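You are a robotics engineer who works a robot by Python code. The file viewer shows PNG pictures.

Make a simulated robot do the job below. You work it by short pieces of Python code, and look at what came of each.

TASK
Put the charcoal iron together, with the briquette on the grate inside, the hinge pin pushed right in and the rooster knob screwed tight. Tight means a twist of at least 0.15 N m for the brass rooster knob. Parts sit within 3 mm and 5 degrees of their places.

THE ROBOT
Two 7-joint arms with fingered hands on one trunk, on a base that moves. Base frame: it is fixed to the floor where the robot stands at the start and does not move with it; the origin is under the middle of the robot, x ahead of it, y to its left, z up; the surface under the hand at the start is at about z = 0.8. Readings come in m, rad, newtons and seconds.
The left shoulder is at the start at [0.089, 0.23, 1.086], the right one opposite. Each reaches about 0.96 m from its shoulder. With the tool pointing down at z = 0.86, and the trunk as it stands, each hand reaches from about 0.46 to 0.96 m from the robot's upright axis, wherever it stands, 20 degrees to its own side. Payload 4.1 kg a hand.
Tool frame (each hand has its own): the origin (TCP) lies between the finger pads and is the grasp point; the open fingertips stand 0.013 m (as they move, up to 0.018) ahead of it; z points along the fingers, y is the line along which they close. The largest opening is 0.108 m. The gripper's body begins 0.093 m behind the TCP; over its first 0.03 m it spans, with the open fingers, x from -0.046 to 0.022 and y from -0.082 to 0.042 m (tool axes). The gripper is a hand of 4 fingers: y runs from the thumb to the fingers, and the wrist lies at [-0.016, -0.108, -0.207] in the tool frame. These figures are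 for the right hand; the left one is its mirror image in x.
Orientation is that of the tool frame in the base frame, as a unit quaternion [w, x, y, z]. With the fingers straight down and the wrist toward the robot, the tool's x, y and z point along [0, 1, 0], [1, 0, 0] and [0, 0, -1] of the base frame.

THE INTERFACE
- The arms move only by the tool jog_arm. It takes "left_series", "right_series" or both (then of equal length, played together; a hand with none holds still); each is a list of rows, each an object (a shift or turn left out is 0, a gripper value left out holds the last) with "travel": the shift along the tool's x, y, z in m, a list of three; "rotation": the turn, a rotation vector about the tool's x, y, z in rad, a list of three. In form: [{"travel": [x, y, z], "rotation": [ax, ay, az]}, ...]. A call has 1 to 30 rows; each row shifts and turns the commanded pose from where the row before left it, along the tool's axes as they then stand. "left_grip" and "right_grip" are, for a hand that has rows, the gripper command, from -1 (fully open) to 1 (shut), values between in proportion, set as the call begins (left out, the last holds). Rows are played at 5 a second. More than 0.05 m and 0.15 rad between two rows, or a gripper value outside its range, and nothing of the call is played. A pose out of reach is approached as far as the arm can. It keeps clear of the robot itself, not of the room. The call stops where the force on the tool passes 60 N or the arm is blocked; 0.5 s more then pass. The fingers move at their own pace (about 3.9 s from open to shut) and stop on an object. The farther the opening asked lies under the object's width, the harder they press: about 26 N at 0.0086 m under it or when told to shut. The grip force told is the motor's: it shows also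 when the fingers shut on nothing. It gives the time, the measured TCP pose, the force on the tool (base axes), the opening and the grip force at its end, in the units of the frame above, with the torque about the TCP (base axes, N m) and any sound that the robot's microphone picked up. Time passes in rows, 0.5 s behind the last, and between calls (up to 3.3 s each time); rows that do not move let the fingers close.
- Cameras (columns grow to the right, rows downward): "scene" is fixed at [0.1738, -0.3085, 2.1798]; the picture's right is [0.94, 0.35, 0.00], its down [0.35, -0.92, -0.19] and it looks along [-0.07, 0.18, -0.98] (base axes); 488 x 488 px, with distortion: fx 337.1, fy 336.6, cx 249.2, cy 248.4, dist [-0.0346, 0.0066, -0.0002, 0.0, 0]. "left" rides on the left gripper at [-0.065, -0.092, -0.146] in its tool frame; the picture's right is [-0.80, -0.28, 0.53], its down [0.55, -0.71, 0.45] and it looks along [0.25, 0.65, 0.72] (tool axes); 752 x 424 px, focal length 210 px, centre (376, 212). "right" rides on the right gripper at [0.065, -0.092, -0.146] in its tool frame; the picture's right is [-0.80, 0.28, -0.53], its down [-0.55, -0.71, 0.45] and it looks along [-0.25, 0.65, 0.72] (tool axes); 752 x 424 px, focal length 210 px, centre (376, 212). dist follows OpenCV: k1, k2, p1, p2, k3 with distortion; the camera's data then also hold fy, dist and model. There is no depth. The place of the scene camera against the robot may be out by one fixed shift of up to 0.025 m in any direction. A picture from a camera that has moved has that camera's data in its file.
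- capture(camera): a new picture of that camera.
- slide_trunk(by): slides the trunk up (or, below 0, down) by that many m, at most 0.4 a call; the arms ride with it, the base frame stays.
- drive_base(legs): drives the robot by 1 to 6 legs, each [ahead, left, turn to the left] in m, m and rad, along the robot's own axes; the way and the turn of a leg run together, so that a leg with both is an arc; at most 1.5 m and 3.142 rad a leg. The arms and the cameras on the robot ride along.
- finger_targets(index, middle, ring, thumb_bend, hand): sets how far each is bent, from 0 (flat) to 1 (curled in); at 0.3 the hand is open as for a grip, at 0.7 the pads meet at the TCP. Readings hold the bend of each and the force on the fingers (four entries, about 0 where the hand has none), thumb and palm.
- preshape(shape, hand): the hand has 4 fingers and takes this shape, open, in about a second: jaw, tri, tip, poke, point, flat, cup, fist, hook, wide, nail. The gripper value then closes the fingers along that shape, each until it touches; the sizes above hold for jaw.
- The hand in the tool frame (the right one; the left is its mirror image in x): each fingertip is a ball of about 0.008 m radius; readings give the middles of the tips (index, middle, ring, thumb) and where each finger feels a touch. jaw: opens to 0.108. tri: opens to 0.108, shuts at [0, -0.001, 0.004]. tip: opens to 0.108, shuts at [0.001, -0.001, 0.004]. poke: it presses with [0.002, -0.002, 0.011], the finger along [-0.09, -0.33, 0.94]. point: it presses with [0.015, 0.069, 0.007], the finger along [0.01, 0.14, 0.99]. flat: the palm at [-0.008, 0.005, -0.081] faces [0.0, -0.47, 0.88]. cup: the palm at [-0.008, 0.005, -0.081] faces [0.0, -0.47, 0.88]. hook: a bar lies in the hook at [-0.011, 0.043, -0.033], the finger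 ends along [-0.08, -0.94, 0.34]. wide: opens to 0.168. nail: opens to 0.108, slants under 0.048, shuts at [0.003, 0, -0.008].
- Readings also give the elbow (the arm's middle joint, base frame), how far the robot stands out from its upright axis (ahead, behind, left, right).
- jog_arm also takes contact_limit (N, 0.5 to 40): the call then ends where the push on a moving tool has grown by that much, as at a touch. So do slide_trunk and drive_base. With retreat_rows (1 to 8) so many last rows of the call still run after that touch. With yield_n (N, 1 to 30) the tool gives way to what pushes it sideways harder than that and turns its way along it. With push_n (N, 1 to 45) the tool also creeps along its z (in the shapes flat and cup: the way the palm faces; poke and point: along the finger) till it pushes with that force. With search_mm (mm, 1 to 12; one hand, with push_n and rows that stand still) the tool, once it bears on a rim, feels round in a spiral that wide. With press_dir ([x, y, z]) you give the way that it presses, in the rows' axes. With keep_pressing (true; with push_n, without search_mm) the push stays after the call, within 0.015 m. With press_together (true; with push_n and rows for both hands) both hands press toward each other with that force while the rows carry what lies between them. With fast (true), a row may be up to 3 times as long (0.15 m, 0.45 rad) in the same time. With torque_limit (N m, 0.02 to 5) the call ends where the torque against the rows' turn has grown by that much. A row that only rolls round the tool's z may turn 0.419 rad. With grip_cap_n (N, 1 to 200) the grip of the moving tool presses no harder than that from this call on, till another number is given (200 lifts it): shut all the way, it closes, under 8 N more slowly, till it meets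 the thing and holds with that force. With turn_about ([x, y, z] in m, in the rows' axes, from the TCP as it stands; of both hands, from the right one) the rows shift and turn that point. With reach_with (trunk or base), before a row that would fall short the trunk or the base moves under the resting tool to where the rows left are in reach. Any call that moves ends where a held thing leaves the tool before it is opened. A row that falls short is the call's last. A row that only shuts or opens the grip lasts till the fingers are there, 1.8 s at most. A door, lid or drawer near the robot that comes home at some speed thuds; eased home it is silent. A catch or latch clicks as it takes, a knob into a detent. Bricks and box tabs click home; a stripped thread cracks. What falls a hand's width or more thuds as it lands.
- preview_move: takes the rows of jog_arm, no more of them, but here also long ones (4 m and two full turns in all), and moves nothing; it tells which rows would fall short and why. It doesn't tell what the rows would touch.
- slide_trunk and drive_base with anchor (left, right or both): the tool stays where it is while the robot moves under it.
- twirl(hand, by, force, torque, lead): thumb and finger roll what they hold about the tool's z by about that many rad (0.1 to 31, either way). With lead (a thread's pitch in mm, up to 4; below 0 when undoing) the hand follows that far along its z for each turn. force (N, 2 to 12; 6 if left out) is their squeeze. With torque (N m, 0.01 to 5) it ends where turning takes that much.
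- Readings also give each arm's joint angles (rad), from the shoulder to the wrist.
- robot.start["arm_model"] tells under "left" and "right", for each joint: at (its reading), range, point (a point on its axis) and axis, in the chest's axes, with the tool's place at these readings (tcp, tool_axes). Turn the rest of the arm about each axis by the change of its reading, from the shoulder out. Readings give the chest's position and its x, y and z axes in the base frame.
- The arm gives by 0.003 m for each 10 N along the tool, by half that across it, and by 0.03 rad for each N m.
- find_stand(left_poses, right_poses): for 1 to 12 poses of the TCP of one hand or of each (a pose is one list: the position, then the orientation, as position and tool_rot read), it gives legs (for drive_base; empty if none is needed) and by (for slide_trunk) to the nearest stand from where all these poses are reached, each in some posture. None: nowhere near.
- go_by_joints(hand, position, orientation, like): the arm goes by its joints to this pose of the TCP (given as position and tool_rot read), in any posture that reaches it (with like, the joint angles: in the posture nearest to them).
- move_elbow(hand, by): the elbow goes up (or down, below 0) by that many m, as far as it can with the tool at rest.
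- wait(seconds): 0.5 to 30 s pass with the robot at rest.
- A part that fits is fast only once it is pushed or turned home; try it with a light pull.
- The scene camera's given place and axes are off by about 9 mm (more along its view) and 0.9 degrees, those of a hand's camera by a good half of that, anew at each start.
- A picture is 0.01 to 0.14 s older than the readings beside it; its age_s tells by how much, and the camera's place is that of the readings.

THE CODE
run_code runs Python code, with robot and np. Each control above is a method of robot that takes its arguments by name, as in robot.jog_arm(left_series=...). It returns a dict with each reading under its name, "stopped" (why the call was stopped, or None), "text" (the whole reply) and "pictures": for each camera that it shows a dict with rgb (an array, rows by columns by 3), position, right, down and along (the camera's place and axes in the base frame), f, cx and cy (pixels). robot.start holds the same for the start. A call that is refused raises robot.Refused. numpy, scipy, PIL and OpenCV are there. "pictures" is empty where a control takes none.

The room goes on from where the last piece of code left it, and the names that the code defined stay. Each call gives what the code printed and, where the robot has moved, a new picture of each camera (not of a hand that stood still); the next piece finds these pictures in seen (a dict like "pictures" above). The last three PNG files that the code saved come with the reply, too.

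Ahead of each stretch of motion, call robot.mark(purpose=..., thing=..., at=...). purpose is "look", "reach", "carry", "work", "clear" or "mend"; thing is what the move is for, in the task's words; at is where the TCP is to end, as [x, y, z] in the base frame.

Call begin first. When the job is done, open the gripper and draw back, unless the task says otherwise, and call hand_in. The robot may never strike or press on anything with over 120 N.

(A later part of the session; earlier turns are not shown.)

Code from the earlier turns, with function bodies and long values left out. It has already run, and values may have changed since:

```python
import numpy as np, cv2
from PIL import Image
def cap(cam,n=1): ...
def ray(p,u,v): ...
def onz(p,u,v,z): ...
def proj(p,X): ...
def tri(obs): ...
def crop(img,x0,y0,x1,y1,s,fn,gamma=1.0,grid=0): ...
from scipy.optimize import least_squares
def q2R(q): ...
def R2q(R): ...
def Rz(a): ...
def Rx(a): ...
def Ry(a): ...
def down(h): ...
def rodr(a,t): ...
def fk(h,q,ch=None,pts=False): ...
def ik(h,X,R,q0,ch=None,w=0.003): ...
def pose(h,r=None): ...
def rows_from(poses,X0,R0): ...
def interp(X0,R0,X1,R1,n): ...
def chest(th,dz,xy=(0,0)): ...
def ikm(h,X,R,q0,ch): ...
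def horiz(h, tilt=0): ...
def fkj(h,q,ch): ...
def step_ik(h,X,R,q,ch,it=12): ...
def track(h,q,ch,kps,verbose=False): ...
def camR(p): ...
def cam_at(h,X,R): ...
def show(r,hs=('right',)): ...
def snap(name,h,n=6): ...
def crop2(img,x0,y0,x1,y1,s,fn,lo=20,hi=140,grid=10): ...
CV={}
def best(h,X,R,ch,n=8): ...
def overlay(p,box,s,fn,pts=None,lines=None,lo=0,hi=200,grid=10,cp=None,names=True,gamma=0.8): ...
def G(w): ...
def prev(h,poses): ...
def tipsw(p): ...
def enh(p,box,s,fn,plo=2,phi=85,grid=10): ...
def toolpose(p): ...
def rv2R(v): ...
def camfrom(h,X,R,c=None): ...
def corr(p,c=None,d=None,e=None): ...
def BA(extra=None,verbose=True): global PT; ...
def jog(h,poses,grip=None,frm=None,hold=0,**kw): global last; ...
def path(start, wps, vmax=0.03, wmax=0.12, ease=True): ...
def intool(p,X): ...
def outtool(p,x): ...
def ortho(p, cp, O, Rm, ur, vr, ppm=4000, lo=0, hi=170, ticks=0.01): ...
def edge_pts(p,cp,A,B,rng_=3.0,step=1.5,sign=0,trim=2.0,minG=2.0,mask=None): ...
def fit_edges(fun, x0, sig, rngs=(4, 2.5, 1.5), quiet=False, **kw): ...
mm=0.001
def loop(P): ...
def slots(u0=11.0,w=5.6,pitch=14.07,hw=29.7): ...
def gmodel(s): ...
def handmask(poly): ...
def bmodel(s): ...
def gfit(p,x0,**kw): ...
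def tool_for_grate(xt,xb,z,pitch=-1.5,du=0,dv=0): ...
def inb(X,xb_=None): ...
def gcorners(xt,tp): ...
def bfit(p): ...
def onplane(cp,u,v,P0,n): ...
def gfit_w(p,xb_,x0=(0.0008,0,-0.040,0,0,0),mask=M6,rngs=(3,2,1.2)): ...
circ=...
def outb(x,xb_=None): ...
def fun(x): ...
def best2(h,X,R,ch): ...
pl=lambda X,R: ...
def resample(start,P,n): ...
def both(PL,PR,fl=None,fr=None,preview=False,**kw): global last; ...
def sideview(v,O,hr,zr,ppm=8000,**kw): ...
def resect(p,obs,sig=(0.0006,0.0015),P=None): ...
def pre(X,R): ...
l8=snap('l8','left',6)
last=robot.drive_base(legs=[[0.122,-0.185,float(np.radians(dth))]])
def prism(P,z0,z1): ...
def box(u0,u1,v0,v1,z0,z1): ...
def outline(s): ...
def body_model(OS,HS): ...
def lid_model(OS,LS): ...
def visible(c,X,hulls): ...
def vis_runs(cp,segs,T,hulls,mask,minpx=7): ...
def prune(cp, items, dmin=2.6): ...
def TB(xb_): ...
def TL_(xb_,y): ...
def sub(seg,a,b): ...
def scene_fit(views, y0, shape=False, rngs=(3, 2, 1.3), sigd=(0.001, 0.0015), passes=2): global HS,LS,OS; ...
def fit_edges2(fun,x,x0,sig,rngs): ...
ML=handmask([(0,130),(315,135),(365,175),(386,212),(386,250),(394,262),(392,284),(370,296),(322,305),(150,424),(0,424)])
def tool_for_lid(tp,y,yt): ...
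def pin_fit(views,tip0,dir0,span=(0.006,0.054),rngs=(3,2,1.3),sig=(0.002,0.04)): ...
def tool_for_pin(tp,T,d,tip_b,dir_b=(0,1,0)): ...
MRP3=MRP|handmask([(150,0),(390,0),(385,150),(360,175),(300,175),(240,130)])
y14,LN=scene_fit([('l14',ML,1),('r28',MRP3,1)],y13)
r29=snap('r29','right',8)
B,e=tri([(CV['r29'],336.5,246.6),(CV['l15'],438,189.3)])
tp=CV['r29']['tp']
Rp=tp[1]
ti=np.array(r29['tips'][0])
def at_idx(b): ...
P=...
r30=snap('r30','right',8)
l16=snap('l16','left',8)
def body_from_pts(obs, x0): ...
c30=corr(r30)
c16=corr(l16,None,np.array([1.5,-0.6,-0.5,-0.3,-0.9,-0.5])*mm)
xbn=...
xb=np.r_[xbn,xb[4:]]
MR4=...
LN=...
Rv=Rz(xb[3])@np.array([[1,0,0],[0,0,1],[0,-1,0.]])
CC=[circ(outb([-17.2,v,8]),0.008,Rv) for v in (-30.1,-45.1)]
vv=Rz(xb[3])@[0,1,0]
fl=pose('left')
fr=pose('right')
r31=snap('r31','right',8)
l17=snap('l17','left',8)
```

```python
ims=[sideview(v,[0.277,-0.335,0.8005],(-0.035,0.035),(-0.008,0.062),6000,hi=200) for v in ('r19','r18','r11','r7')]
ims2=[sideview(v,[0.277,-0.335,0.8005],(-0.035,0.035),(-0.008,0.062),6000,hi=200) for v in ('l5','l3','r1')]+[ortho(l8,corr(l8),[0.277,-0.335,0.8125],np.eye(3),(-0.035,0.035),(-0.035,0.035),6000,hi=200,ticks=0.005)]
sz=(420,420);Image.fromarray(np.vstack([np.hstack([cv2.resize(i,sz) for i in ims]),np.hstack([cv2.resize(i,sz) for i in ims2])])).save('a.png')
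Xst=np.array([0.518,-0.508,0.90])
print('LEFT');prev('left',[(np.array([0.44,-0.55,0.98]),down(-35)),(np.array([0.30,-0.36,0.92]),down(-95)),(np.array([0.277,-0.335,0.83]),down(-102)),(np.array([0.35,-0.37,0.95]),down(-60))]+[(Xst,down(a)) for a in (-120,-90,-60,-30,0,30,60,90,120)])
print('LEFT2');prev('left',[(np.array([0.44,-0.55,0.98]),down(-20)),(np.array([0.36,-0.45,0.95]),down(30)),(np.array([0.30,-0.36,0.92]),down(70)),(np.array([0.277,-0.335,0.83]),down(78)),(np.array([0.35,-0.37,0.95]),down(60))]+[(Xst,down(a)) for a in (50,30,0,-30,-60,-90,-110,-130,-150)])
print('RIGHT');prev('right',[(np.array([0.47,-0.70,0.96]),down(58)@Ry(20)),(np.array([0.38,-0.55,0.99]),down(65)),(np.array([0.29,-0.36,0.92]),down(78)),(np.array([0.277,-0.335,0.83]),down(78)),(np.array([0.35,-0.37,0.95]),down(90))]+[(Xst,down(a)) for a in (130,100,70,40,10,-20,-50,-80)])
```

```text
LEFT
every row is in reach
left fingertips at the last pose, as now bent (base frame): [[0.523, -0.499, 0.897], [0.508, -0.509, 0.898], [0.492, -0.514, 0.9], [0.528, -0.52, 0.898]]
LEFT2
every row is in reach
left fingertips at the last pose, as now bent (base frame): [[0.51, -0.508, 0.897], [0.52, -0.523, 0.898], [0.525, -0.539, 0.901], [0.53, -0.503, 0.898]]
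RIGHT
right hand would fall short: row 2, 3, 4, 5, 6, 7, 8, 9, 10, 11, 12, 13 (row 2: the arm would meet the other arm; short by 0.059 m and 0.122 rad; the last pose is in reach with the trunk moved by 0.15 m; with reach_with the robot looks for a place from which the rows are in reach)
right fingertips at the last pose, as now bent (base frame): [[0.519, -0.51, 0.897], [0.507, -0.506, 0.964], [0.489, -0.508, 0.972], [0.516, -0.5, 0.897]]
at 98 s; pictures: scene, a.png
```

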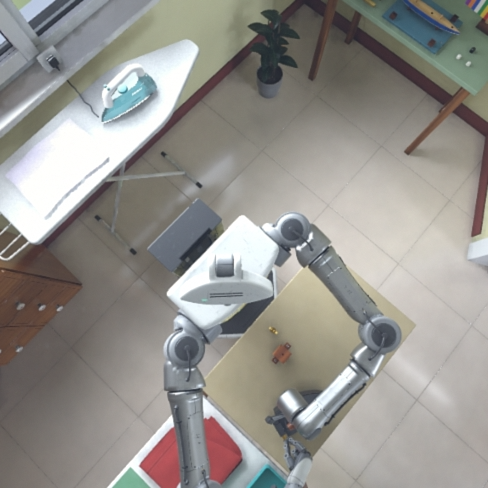

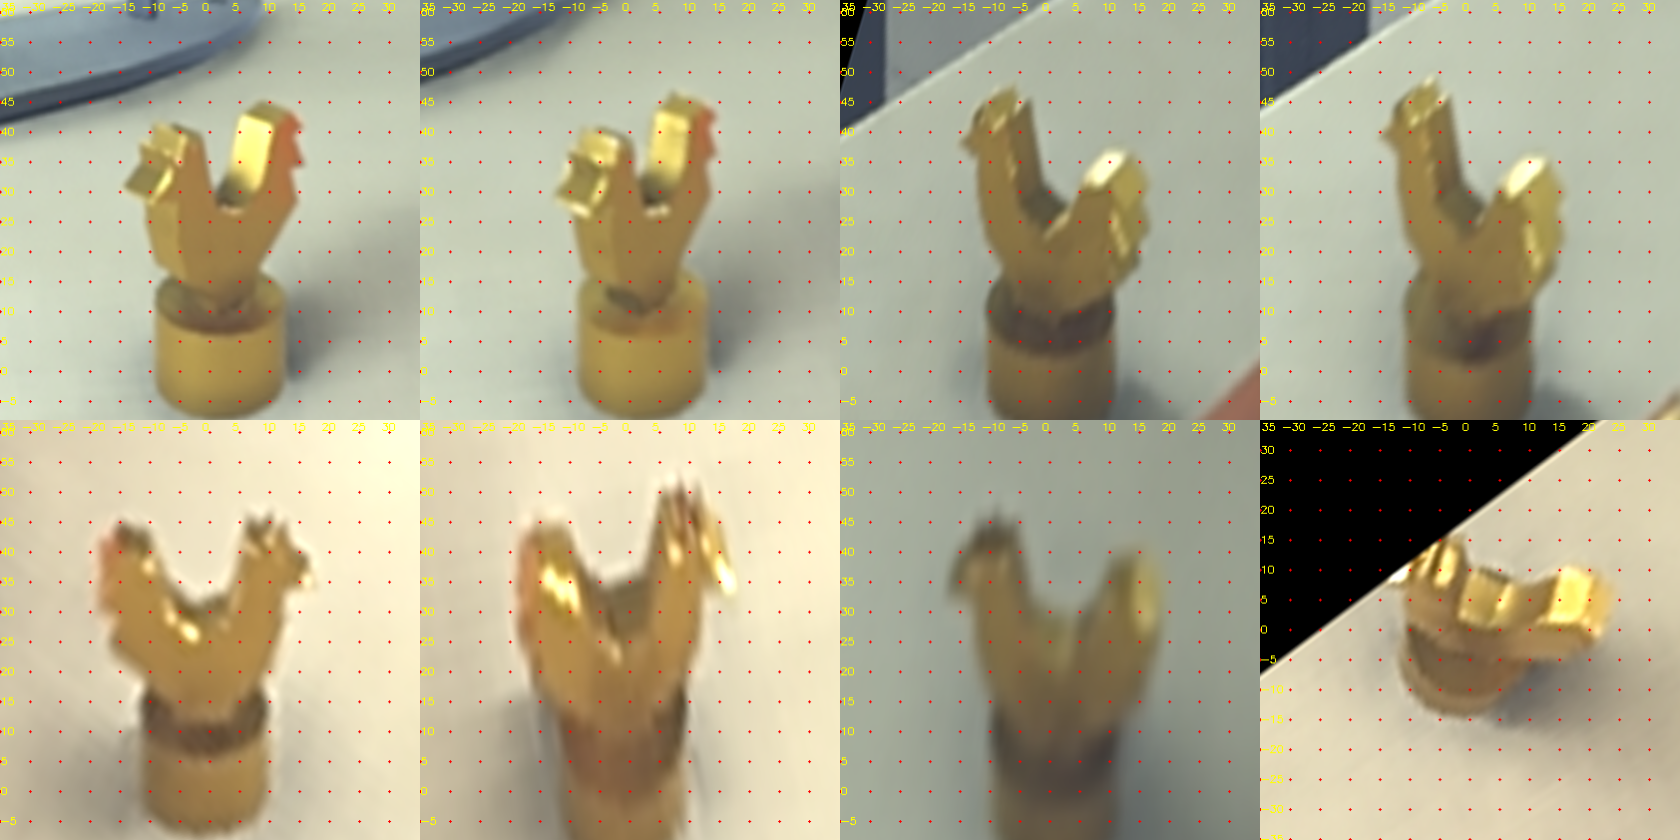

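```python
robot.mark(purpose='clear',thing='lid',at=[0.46,-0.585,0.97])
fl=pose('left');fr=pose('right')
both([fl]*6,[(fr[0]-vv*d,fr[1]) for d in (0.002,0.004,0.005,0.005,0.005,0.005)],left_grip=G(0.055),right_grip=G(0.028))
fl=pose('left')
jog('left',[(fl[0]+[0,0,d],fl[1]) for d in (0.002,0.01,0.024,0.04,0.054)])
r32=snap('r32','right',8);l18=snap('l18','left',8)
overlay(r32,(240,130,430,300),7,'a.png',tipsw(r32),hi=170,names=False)
overlay(l18,(315,165,535,345),6,'b.png',tipsw(r32),hi=230,names=False)
```

```text
t 99.2 stopped None
left [ 0.4647 -0.5913  0.9059] y [ 0.847 -0.531 -0.007] z [-0.009 -0.    -1.   ] F [-0.3, 0.6, -0.4] T [0.0, 0.02, -0.01] w 0.0547 gf 0.1 ff [0.0, 0.0, 0.0, 0.0, 0.1, 0.0] q [1.588, 0.223, -1.405, 1.525, -2.22, 1.368, -1.604] elb [0.5261, -0.2292, 1.2009]
right [ 0.4623 -0.6828  0.8714] y [0.525 0.851 0.005] z [-0.436  0.273 -0.858] F [0.0, -0.5, 0.7] T [0.03, 0.0, 0.02] w 0.0298 gf 0.1 ff [0.1, 0.0, 0.0, 0.0, 0.1, 0.1] q [1.41, 1.025, -2.084, 1.171, -0.209, 1.232, 1.679] elb [0.2128, -0.8019, 1.2093]
  left_mean force [-0.25, 0.46, -0.61]
  right_mean force [0.7, -0.96, -0.15]
  left joints allow a turn about the tool's z of [0.873, -1.396]
  right joints allow a turn about the tool's z of [1.047, -0.873]
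t 100.8 stopped None
left [ 0.4653 -0.5922  0.9588] y [ 0.847 -0.531 -0.007] z [-0.009 -0.    -1.   ] F [-0.1, 0.8, -0.5] T [-0.04, -0.02, 0.02] w 0.0548 gf 0.1 ff [0.0, 0.0, 0.0, 0.0, 0.0, 0.0] q [1.66, 0.26, -1.351, 1.543, -2.136, 1.408, -1.641] elb [0.5281, -0.2273, 1.2342]
  left joints allow a turn about the tool's z of [0.873, -1.396]
at 101 s; pictures: scene, right, left, a.png, b.png
```

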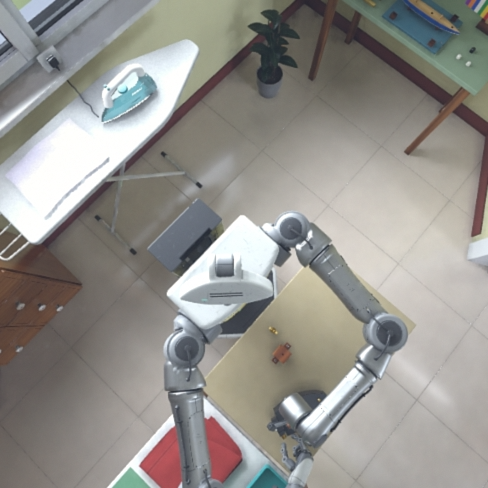

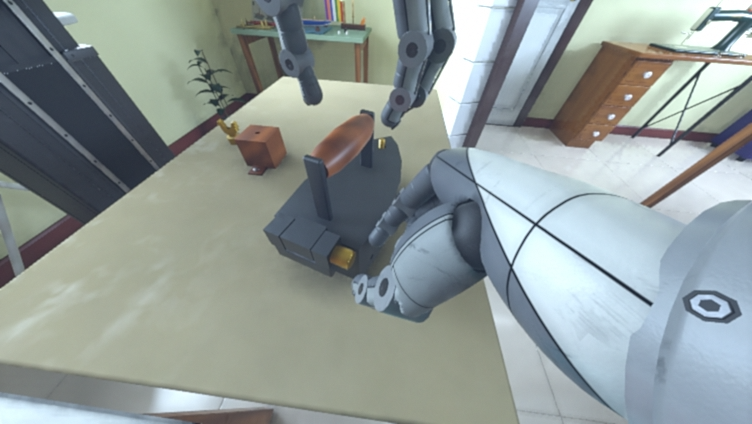

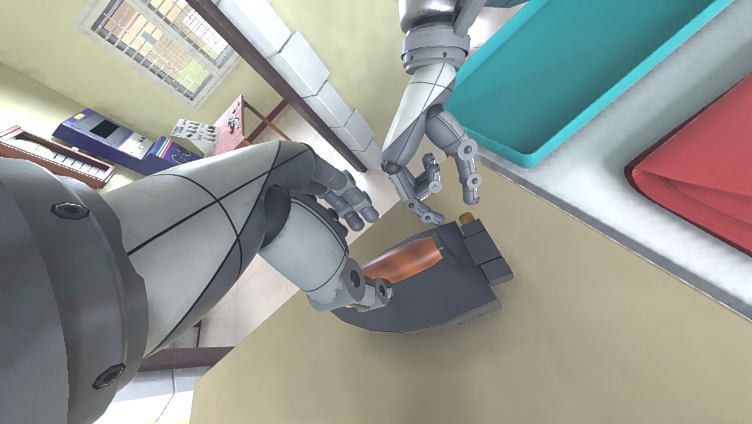

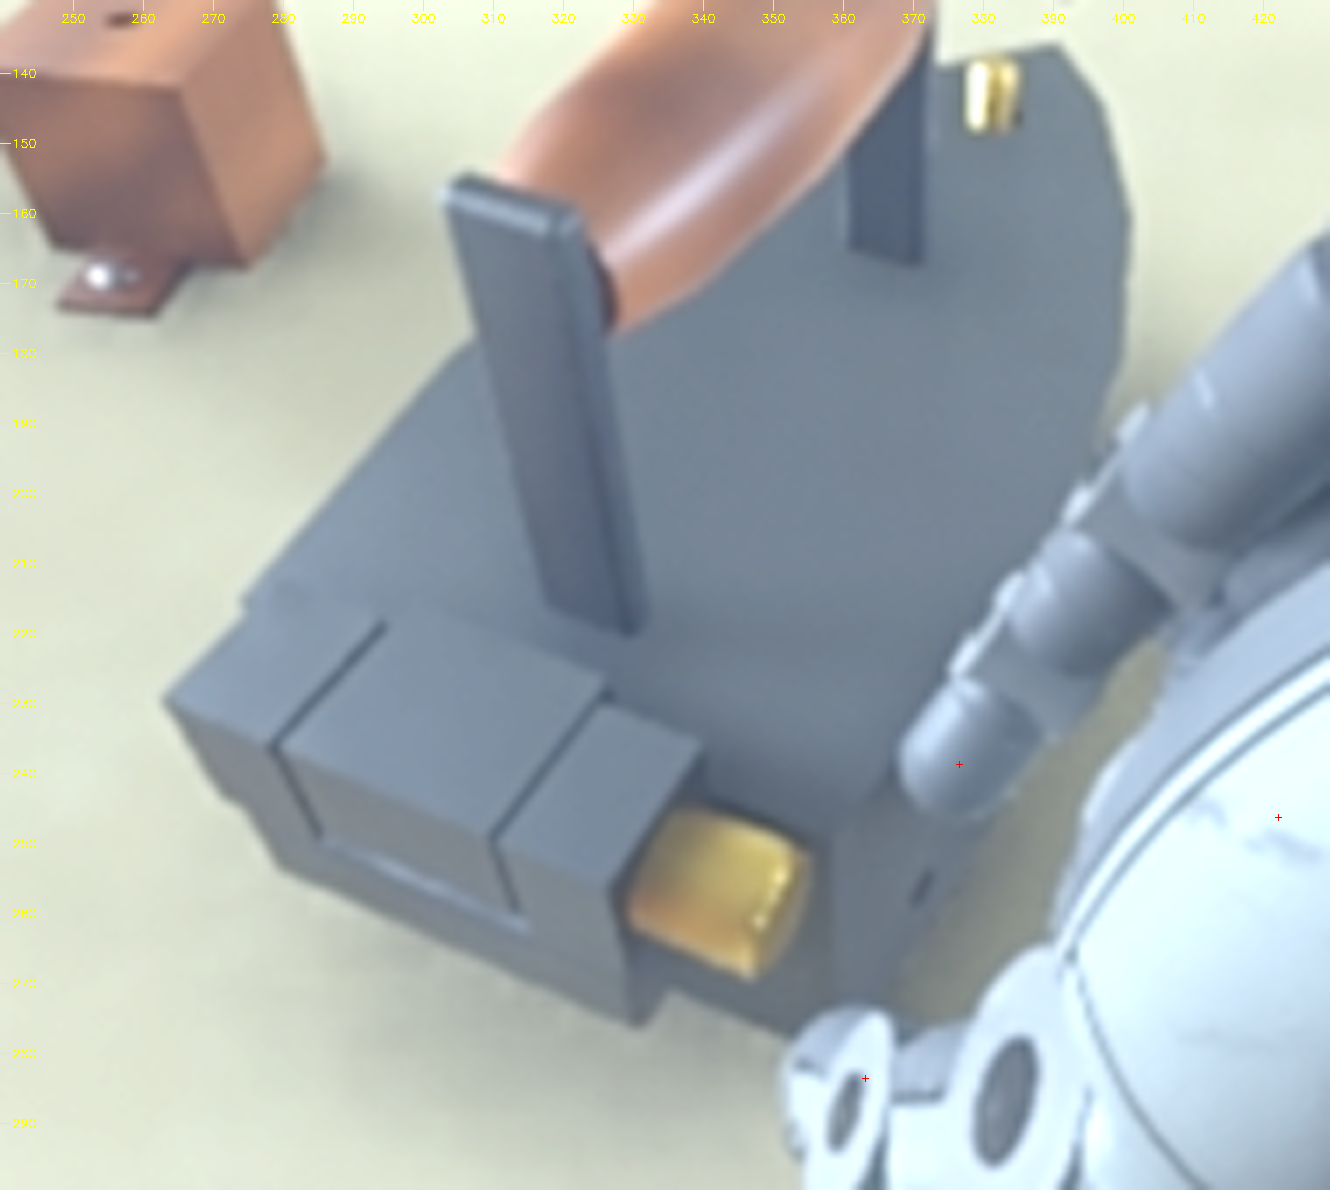

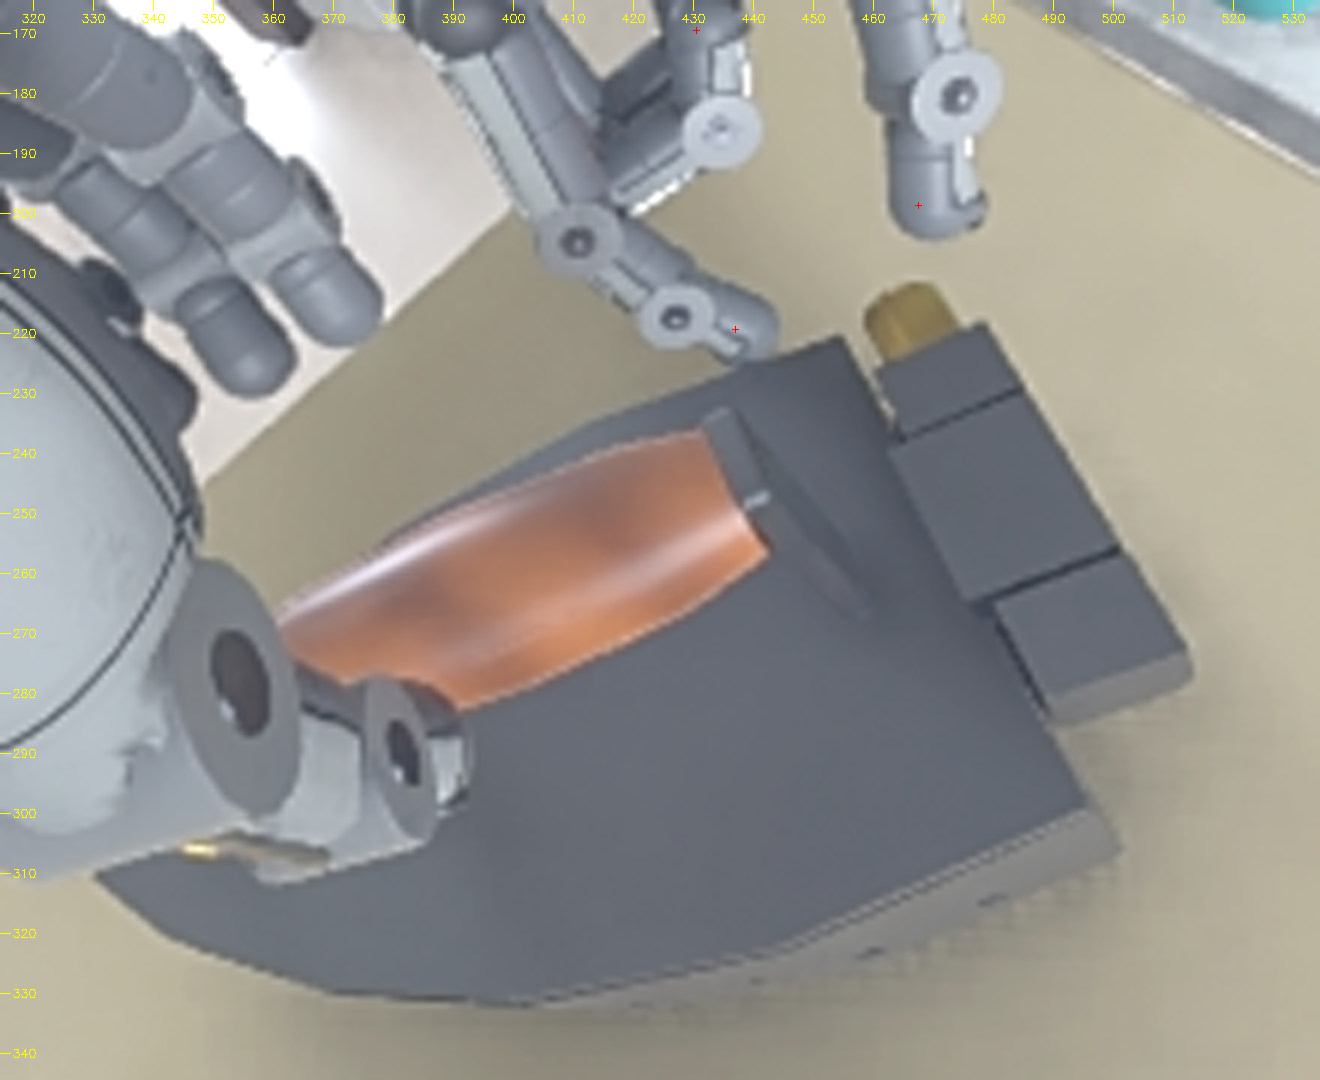

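```python
cR=corr(r32);cL=corr(l18,None,np.array([1.2,-0.3,-0.5,-0.3,-0.9,-0.5])*mm)
xbn=body_from_pts([(cR,[-28.1,31.8,18.7],(262.5,229.4)),(cR,[-28.1,-30.1,18.7],(327.1,256.2)),(cR,[-6.6,-30.1,18.7],(339.5,234.9)),(cR,[194.1,0,5.7],(390.6,135.6)),(cR,[160.2,0,14.3],(381.4,139)),
 (cL,[-28.1,-30.1,18.7],(478.7,218)),(cL,[-6.6,-30.1,18.7],(460.7,225.5)),(cL,[-28.1,31.8,18.7],(512.2,271.8)),(cL,[194.1,0,5.7],(329.8,310.5)),(cL,[-5,45.9,-60],(501.8,306.3))],xb[:4]);print(xbn)
xb=np.r_[xbn,xb[4:]];vv=Rz(xb[3])@[0,1,0];uu=Rz(xb[3])@[1,0,0]
MR5=handmask([(326,240),(362,240),(366,222),(390,195),(440,140),(752,140),(752,424),(600,424),(410,325),(372,310),(348,285),(326,266)])
y18,LN=scene_fit([('l18',ML|handmask([(380,130),(485,130),(476,218),(460,226),(452,218),(430,228),(400,210)])|handmask([(300,290),(396,270),(396,303),(360,316),(340,308),(300,314)]),1),('r32',MR5,1)],np.zeros(6),sigd=(0.0015,0.003))
Rv=Rz(xb[3])@np.array([[1,0,0],[0,0,1],[0,-1,0.]])
CC=[circ(outb([-17.2,v,8]),0.008,Rv) for v in (-30.1,-45.1)]
overlay(r32,(315,225,365,280),18,'b.png',{},CC+LN['r32'],hi=170,cp=CV['r32'])
tp=CV['r32']['tp'];print([inb(tp[0]+tp[1]@np.array(t)) for t in r32['tips']],outb([160.2,0,14.3]))
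```

```text
[-0.   0.2 -1.2  1.   0.5  1.5 -0.4  0.2  0.7  1.9 -0.6 -0.4 -1.9  0.8 -0.3  0.8 -0.   1.  -0.4  0.4]
[ 0.4202 -0.638   0.8608 51.6068]
l18 [ 1.7 -0.1 -0.1 -0.8 -1.5 -1.4]
r32 [-0.  -0.3 -0.4  0.   0.4 -0.8]
lid [-0.1 -0.5  0.1] [-0.16 -0.14 -0.07] hinge [-17.1  -0.4   7.9] hole [159.9  -0.6   0.4]
[array([ 11.7, -55.8,   6.6]), array([-10.1, -94.7,  50.5]), array([ -11.6, -115.5,   48.5]), array([-31.1, -63. ,   7.2])] [ 0.5197 -0.5125  0.8751]
at 101 s; pictures: b.png
```

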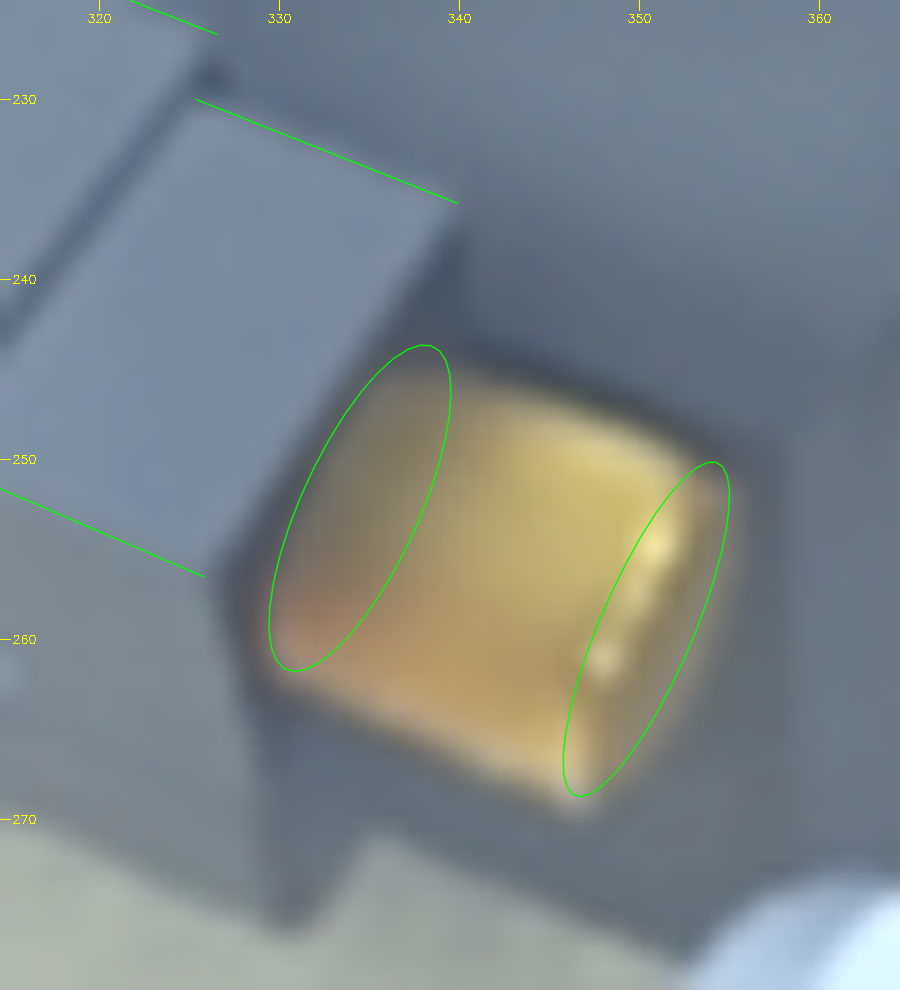

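```python
Rp=rodr(vv,-np.radians(15))@down(xb[3])@Ry(30);pc=np.array([0.0005,0,0.0033]);print(Rp[:,1])
def at_p(b): return outb(b)-Rp@pc,Rp
robot.mark(purpose='work',thing='hinge pin',at=at_p([-17.2,-40,11.5])[0].tolist())
P=path(tp,[at_p([-16,-58,13]),at_p([-17.2,-40,11.5])],0.008,0.1)
if prev('right',P):
    jog('right',P,frm=tp,contact_limit=4)
    r33=snap('r33','right',8);print({k:inb(v) for k,v in tipsw(r33).items()})
    overlay(r33,(280,190,420,310),8,'a.png',tipsw(r33),hi=170,names=False)
```

```text
[0.5999 0.7571 0.2588]
every row is in reach
right fingertips at the last pose, as now bent (base frame): [[0.454, -0.661, 0.877], [0.459, -0.712, 0.912], [0.473, -0.727, 0.91], [0.429, -0.696, 0.866]]
t 103.1 stopped None
right [ 0.4433 -0.6804  0.8754] y [0.601 0.758 0.255] z [-0.252  0.482 -0.839] F [-0.7, -0.1, 0.8] T [0.02, -0.02, 0.0] w 0.0285 gf 0.1 ff [0.1, 0.0, 0.0, 0.0, 0.0, 0.0] q [1.26, 1.169, -1.941, 1.319, -0.072, 1.148, 1.517] elb [0.1512, -0.8273, 1.1954]
  right joints allow a turn about the tool's z of [1.222, -1.222]
{'t0': array([  3.2, -41.9,  16. ]), 't1': array([-33.2, -77.1,  52.7]), 't2': array([-36.6, -97.6,  50.2]), 't3': array([-38.9, -44. ,   5.8])}
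at 103 s; pictures: scene, right, a.png
```

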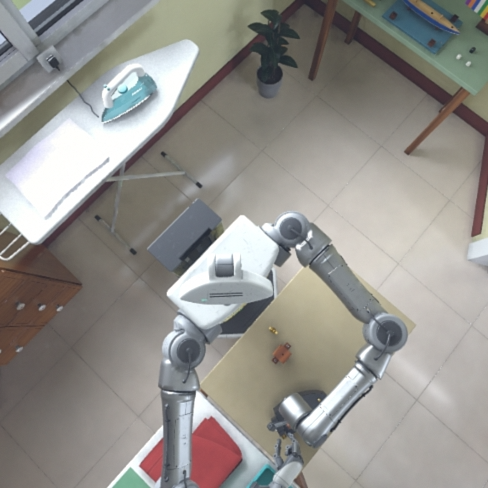

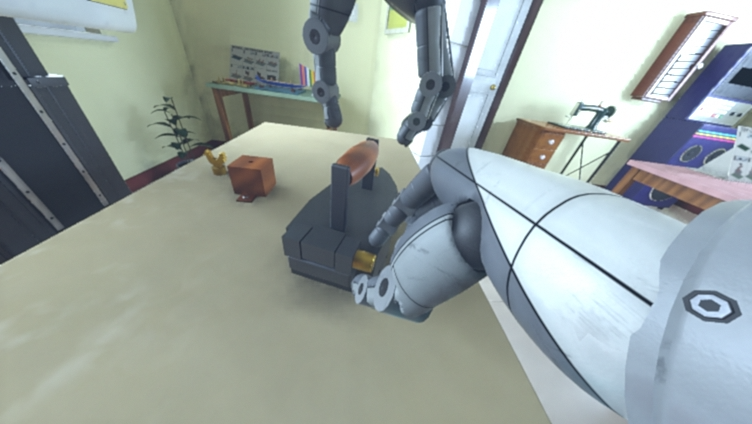

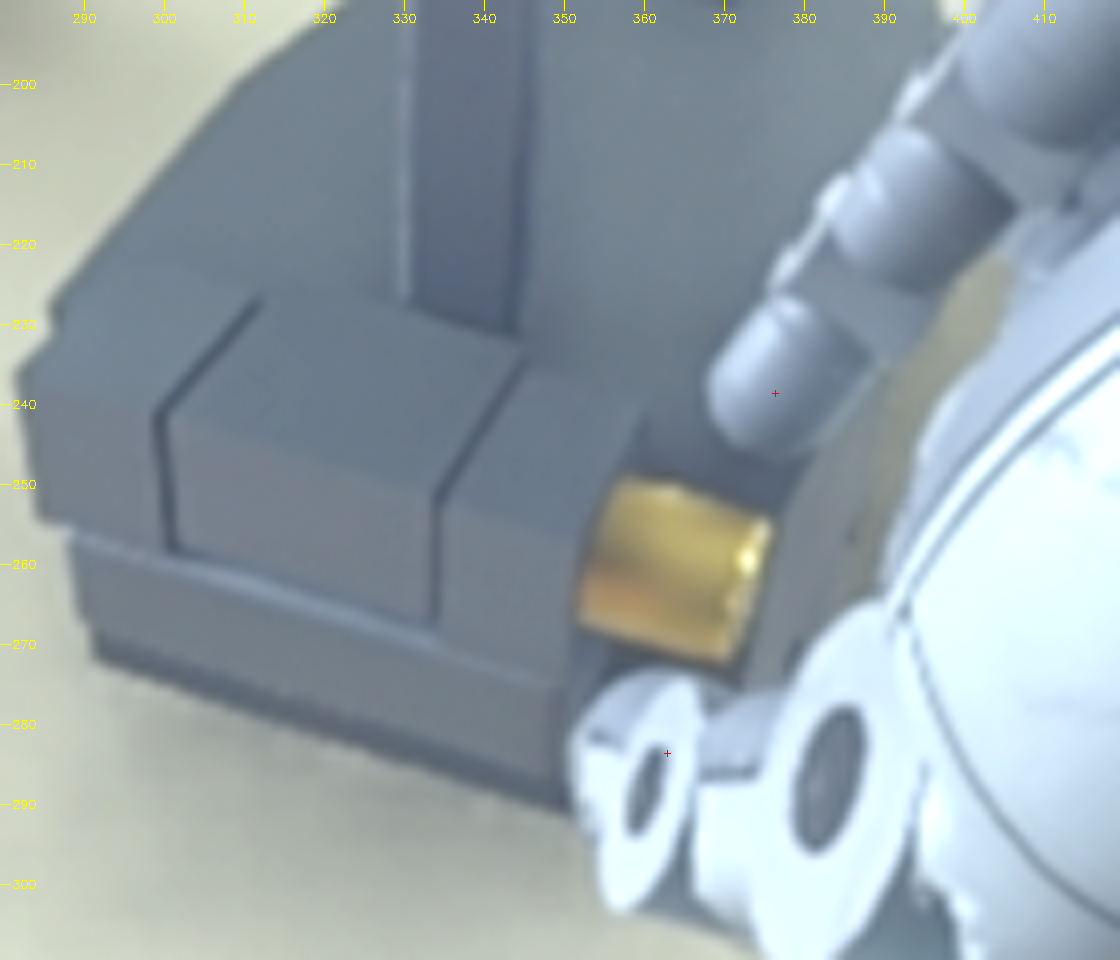

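```python
fr=pose('right')
jog('right',[(fr[0]+vv*0.0025-[0,0,0.0008],fr[1])],1.0,hold=8,grip_cap_n=5);print(last['right_fingertips'])
r34=snap('r34','right',8)
if last['right_finger forces'][4]>2:
    fr=pose('right')
    jog('right',[(fr[0]-vv*d,fr[1]) for d in (0.001,0.002,0.003,0.0038)],hold=2,contact_limit=3.5);print(last['right_fingertips'])
r35=snap('r35','right',8)
overlay(r34,(280,190,420,310),8,'a.png',{},hi=170,names=False)
overlay(r35,(280,190,420,310),8,'b.png',{},hi=170,names=False)
```

```text
t 105.2 stopped None
right [ 0.4414 -0.6777  0.8757] y [0.601 0.758 0.255] z [-0.252  0.482 -0.839] F [1.4, 0.6, 1.8] T [0.06, 0.03, -0.03] w 0.0081 gf 4.9 ff [6.2, 0.1, 0.0, 0.0, 3.7, 0.1] q [1.258, 1.178, -1.939, 1.333, -0.073, 1.14, 1.517] elb [0.1506, -0.8316, 1.1931]
  left_mean force [-0.2, 0.02, -0.13]
  right_mean force [1.14, 0.78, 1.97]
  right_touch [[0.0003, 0.0073, 0.0074], None, None, [-0.0011, -0.0078, 0.006]]
  right joints allow a turn about the tool's z of [1.222, -5.061]
[[0.0008, 0.0113, 0.0052], [-0.0097, -0.0027, -0.0603], [-0.0269, -0.006, -0.0681], [0.0003, -0.014, 0.0027]]
t 106.6 stopped None
right [ 0.4417 -0.6784  0.8752] y [0.601 0.758 0.254] z [-0.254  0.482 -0.838] F [-1.1, 2.8, 3.9] T [0.05, 0.01, -0.02] w 0.0091 gf 5.1 ff [7.6, 0.0, 0.0, 0.0, 4.0, 0.1] q [1.258, 1.171, -1.939, 1.321, -0.072, 1.147, 1.517] elb [0.1501, -0.8289, 1.1926]
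  left_mean force [0.21, 0.08, -0.35]
  right_mean force [-0.5, 1.88, 4.09]
  right_touch [[-0.0009, 0.0076, 0.0075], None, None, [-0.001, -0.0081, 0.0058]]
  right joints allow a turn about the tool's z of [1.222, -1.222]
[[0.0016, 0.0107, 0.0043], [-0.0088, -0.003, -0.062], [-0.0271, -0.006, -0.069], [0.0003, -0.014, 0.0027]]
at 107 s; pictures: scene, right, a.png, b.png
```

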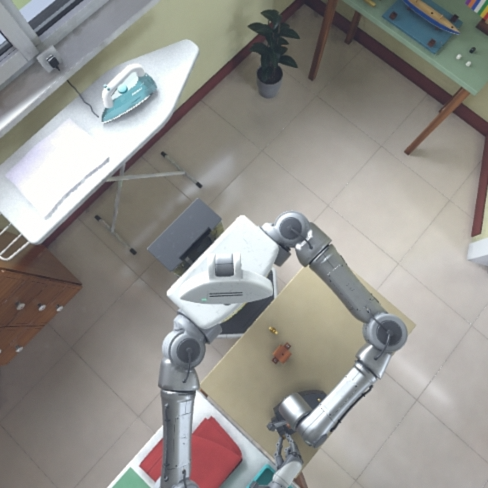

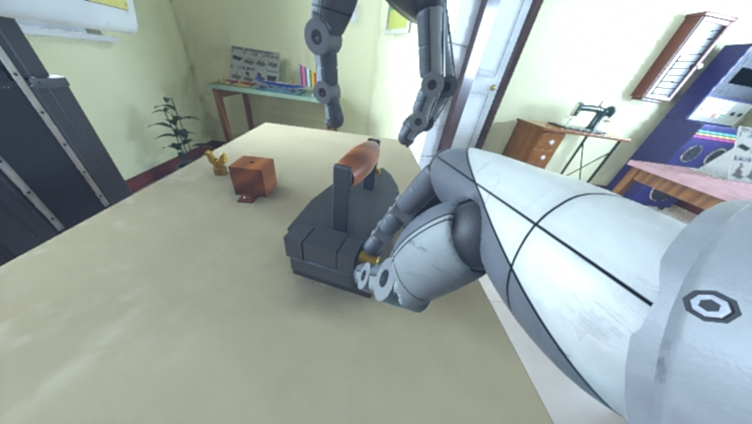

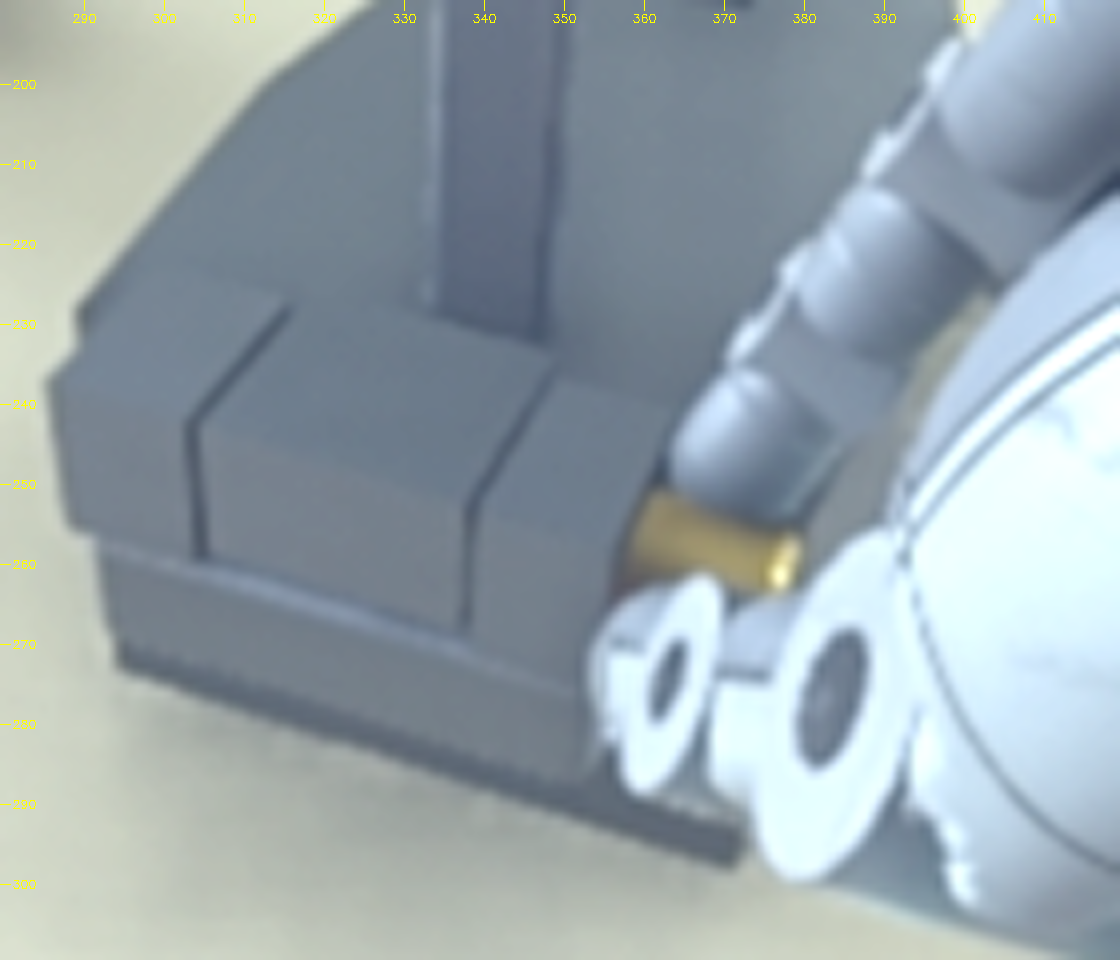

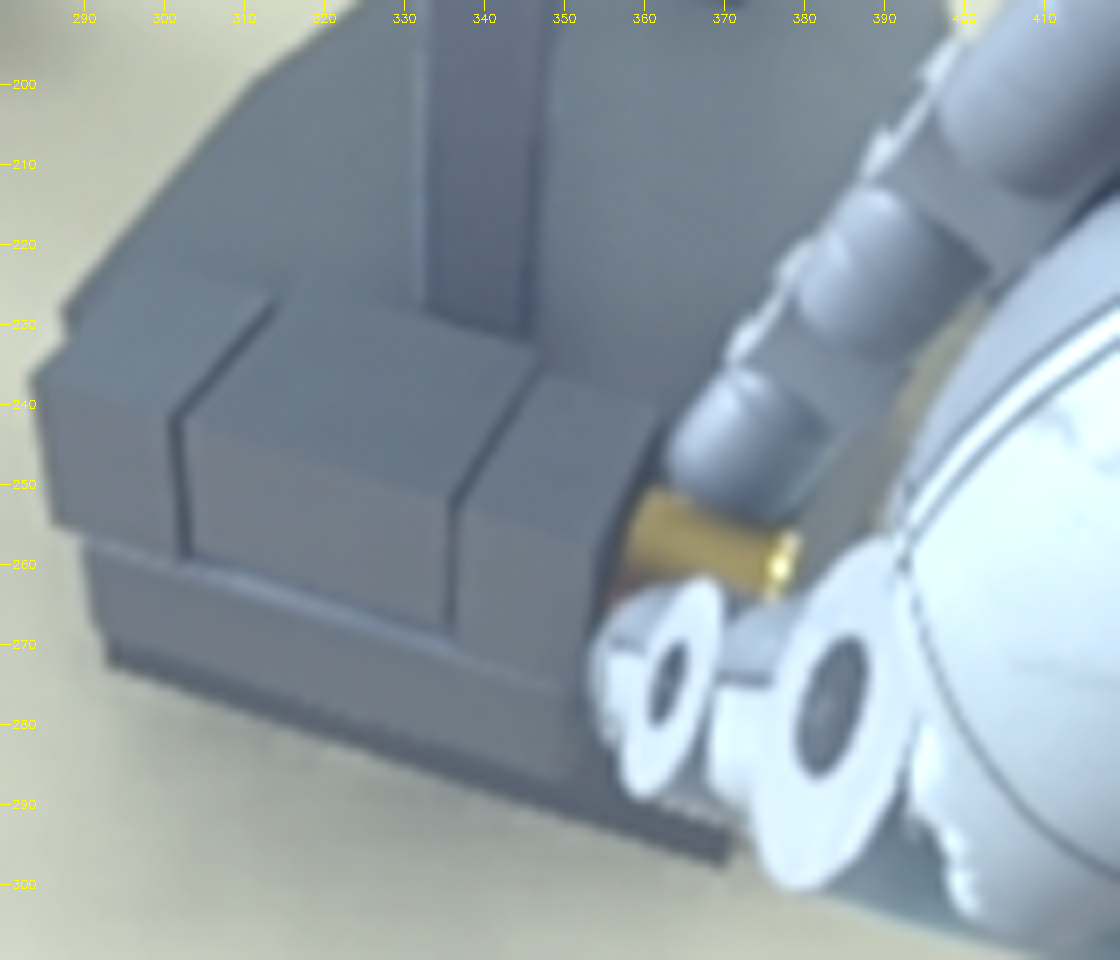

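```python
fr=pose('right')
jog('right',[(fr[0]-vv*d,fr[1]) for d in (0.0015,0.003,0.0045)],hold=3)
r36=snap('r36','right',8)
fr=pose('right')
jog('right',[(fr[0]-vv*d,fr[1]) for d in (0.002,0.0045,0.007)],hold=3)
r37=snap('r37','right',8)
overlay(r36,(270,190,410,310),8,'a.png',{},hi=170,names=False)
overlay(r37,(270,190,410,310),8,'b.png',{},hi=170,names=False)
```

```text
t 107.9 stopped None
right [ 0.4462 -0.6824  0.8753] y [0.603 0.754 0.26 ] z [-0.248  0.487 -0.838] F [2.0, 1.0, 4.5] T [0.08, -0.02, -0.07] w 0.0091 gf 5.1 ff [8.0, 0.0, 0.1, 0.0, 3.6, 0.1] q [1.281, 1.159, -1.977, 1.304, -0.037, 1.161, 1.496] elb [0.1579, -0.8283, 1.1942]
  left_mean force [0.02, 0.03, 0.22]
  right_mean force [-0.33, 1.67, 3.86]
  right_touch [[-0.001, 0.0081, 0.0094], None, None, [-0.0012, -0.0075, 0.0061]]
  right joints allow a turn about the tool's z of [1.222, -1.222]
t 109.2 stopped None
right [ 0.4514 -0.6868  0.8745] y [0.603 0.755 0.258] z [-0.25   0.486 -0.838] F [-0.2, 1.7, 1.6] T [0.01, 0.02, -0.01] w 0.0091 gf 4.9 ff [5.2, 0.1, 0.0, 0.1, 3.9, 0.0] q [1.281, 1.143, -1.977, 1.267, -0.033, 1.182, 1.497] elb [0.1637, -0.8255, 1.1929]
  left_mean force [0.33, 0.18, 0.09]
  right_mean force [0.43, 2.15, 1.94]
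  right_touch [[0.0011, 0.0062, 0.0067], None, None, [-0.0016, -0.008, 0.0054]]
  right joints allow a turn about the tool's z of [1.222, -1.047]
at 109 s; pictures: scene, right, a.png, b.png
```

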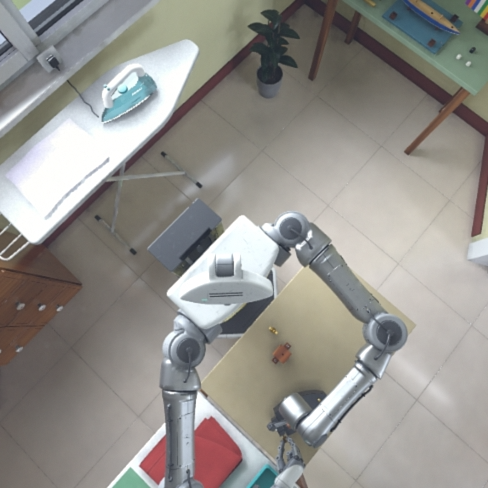

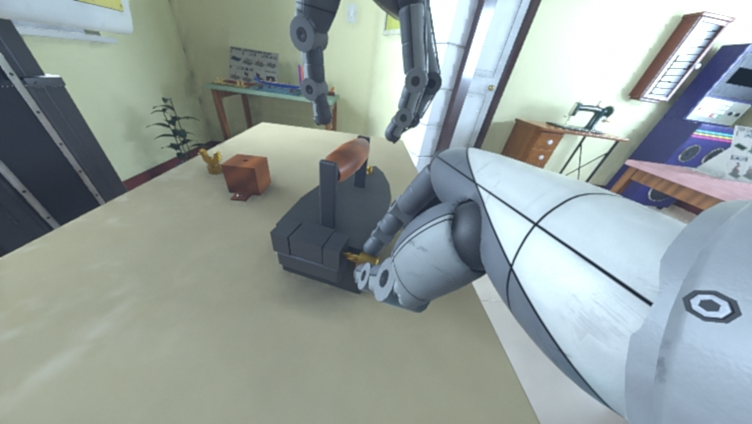

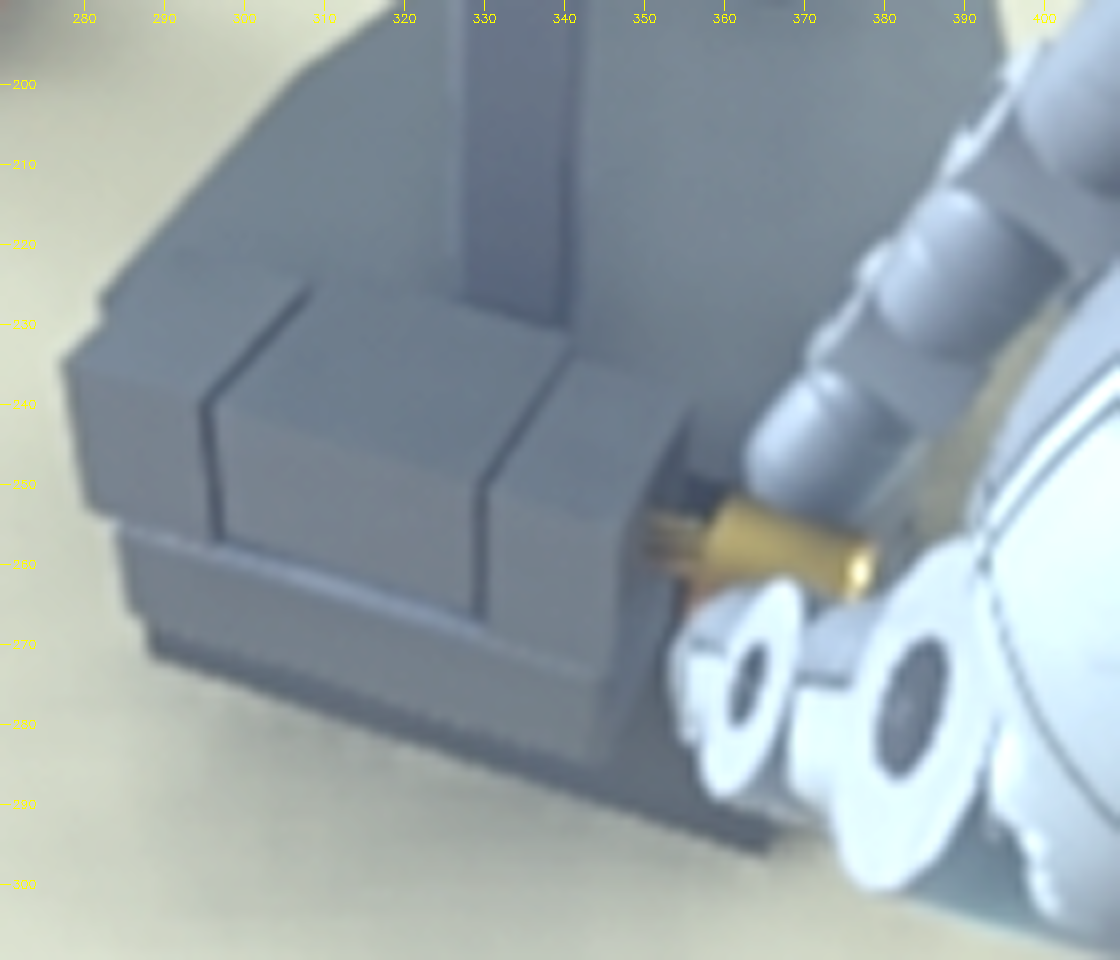

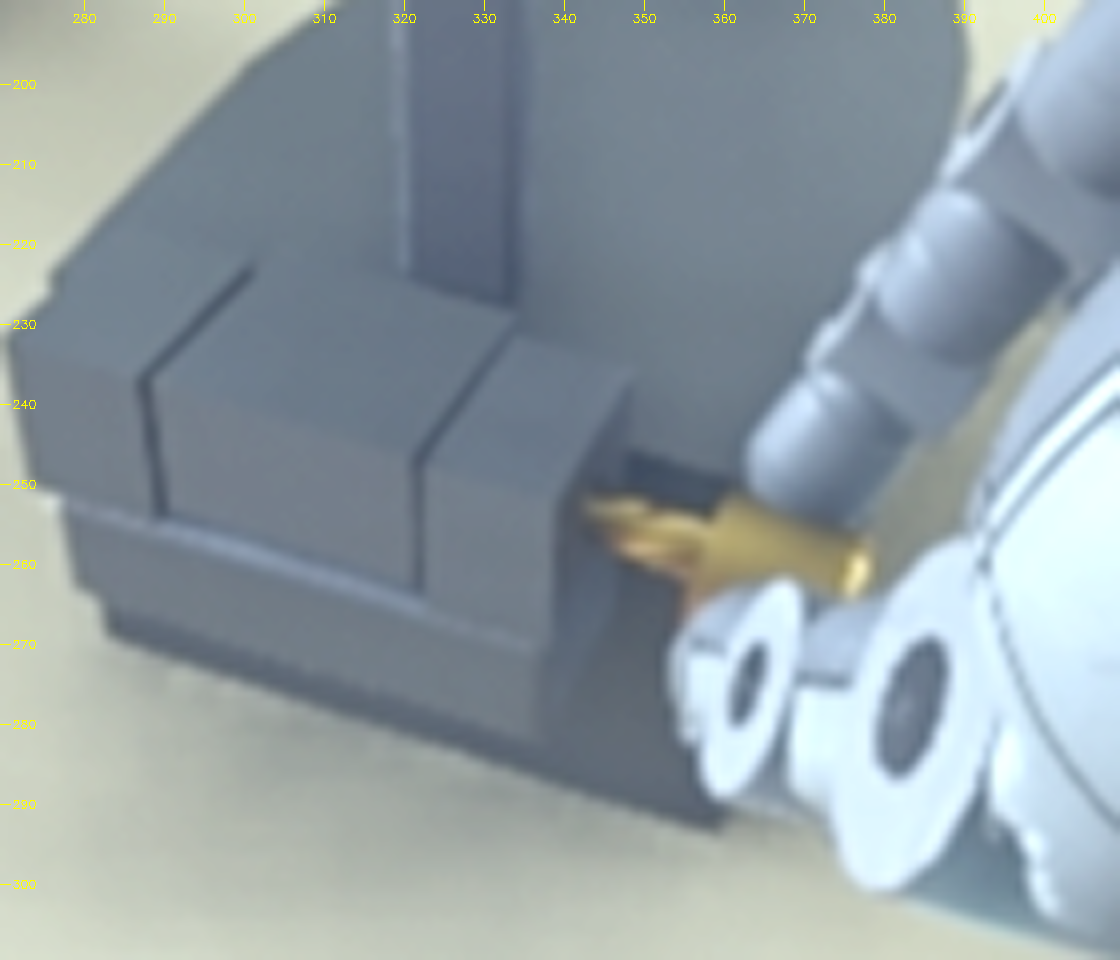

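```python
Rs=down(xb[3]-90+3)@Ry(25);li=np.array([-0.0004,0.045,0.0058])
def at_s(v,z,du=0): return outb([-17.4+du,v-45,z])-Rs@li,Rs
robot.mark(purpose='work',thing='hinge pin',at=at_s(-6.5,7.5)[0].tolist())
fr=pose('right')
jog('right',[fr,fr,fr]+[(fr[0]-vv*d+[0,0,d*0.25],fr[1]) for d in (0.005,0.018,0.035,0.052,0.062)],G(0.03),grip_cap_n=200)
fl=pose('left');P=path(fl,[at_s(-12,70,5),at_s(-12,30)],0.018,0.1)
if prev('left',P+[at_s(-12,7.5)]):
    last=robot.preshape(shape='tip',hand='left')
    jog('left',path(pose('left'),[at_s(-12,70,5),at_s(-12,30)],0.018,0.1))
    r38=snap('r38','right',8);l19=snap('l19','left',8);print({k:inb(v) for k,v in tipsw(l19).items()})
    KB={'a':outb([-28.1,31.8,18.7]),'b':outb([-28.1,-30.1,18.7]),'c':outb([-6.6,-30.1,18.7]),'d':outb([-6.6,31.8,18.7]),'e':outb([-17.2,-58.3,8])}
    overlay(r38,(160,100,400,300),5,'a.png',{**KB,**tipsw(l19)},hi=170,names=False)
    overlay(l19,(300,170,500,370),5,'b.png',{**KB,**tipsw(l19)},hi=230,names=False)
```

```text
t 112.3 stopped None
right [ 0.5008 -0.7251  0.8901] y [0.599 0.758 0.256] z [-0.254  0.484 -0.838] F [0.7, 0.0, 0.4] T [-0.01, 0.01, -0.01] w 0.0296 gf 0.2 ff [0.0, 0.0, 0.0, 0.1, 0.0, 0.0] q [1.288, 1.004, -1.986, 0.935, 0.016, 1.389, 1.522] elb [0.2083, -0.8049, 1.1722]
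  right joints allow a turn about the tool's z of [1.396, -0.524]
left hand would fall short: row 5, 6 (row 5: the arm would meet the robot's body; short by 0.005 m and 0.035 rad; no clear posture reaches the last pose from here; it does with the base -0.071 m ahead and -0.071 to the left; it does with the tool turned by [-0.14, -0.192, -0.105] rad about the base axes; with reach_with the robot looks for a place from which the rows are in reach)
left fingertips at the last pose, as now bent (base frame): [[0.441, -0.686, 0.868], [0.45, -0.674, 0.876], [0.459, -0.662, 0.886], [0.389, -0.638, 0.874]]
at 112 s; pictures: scene, right
```

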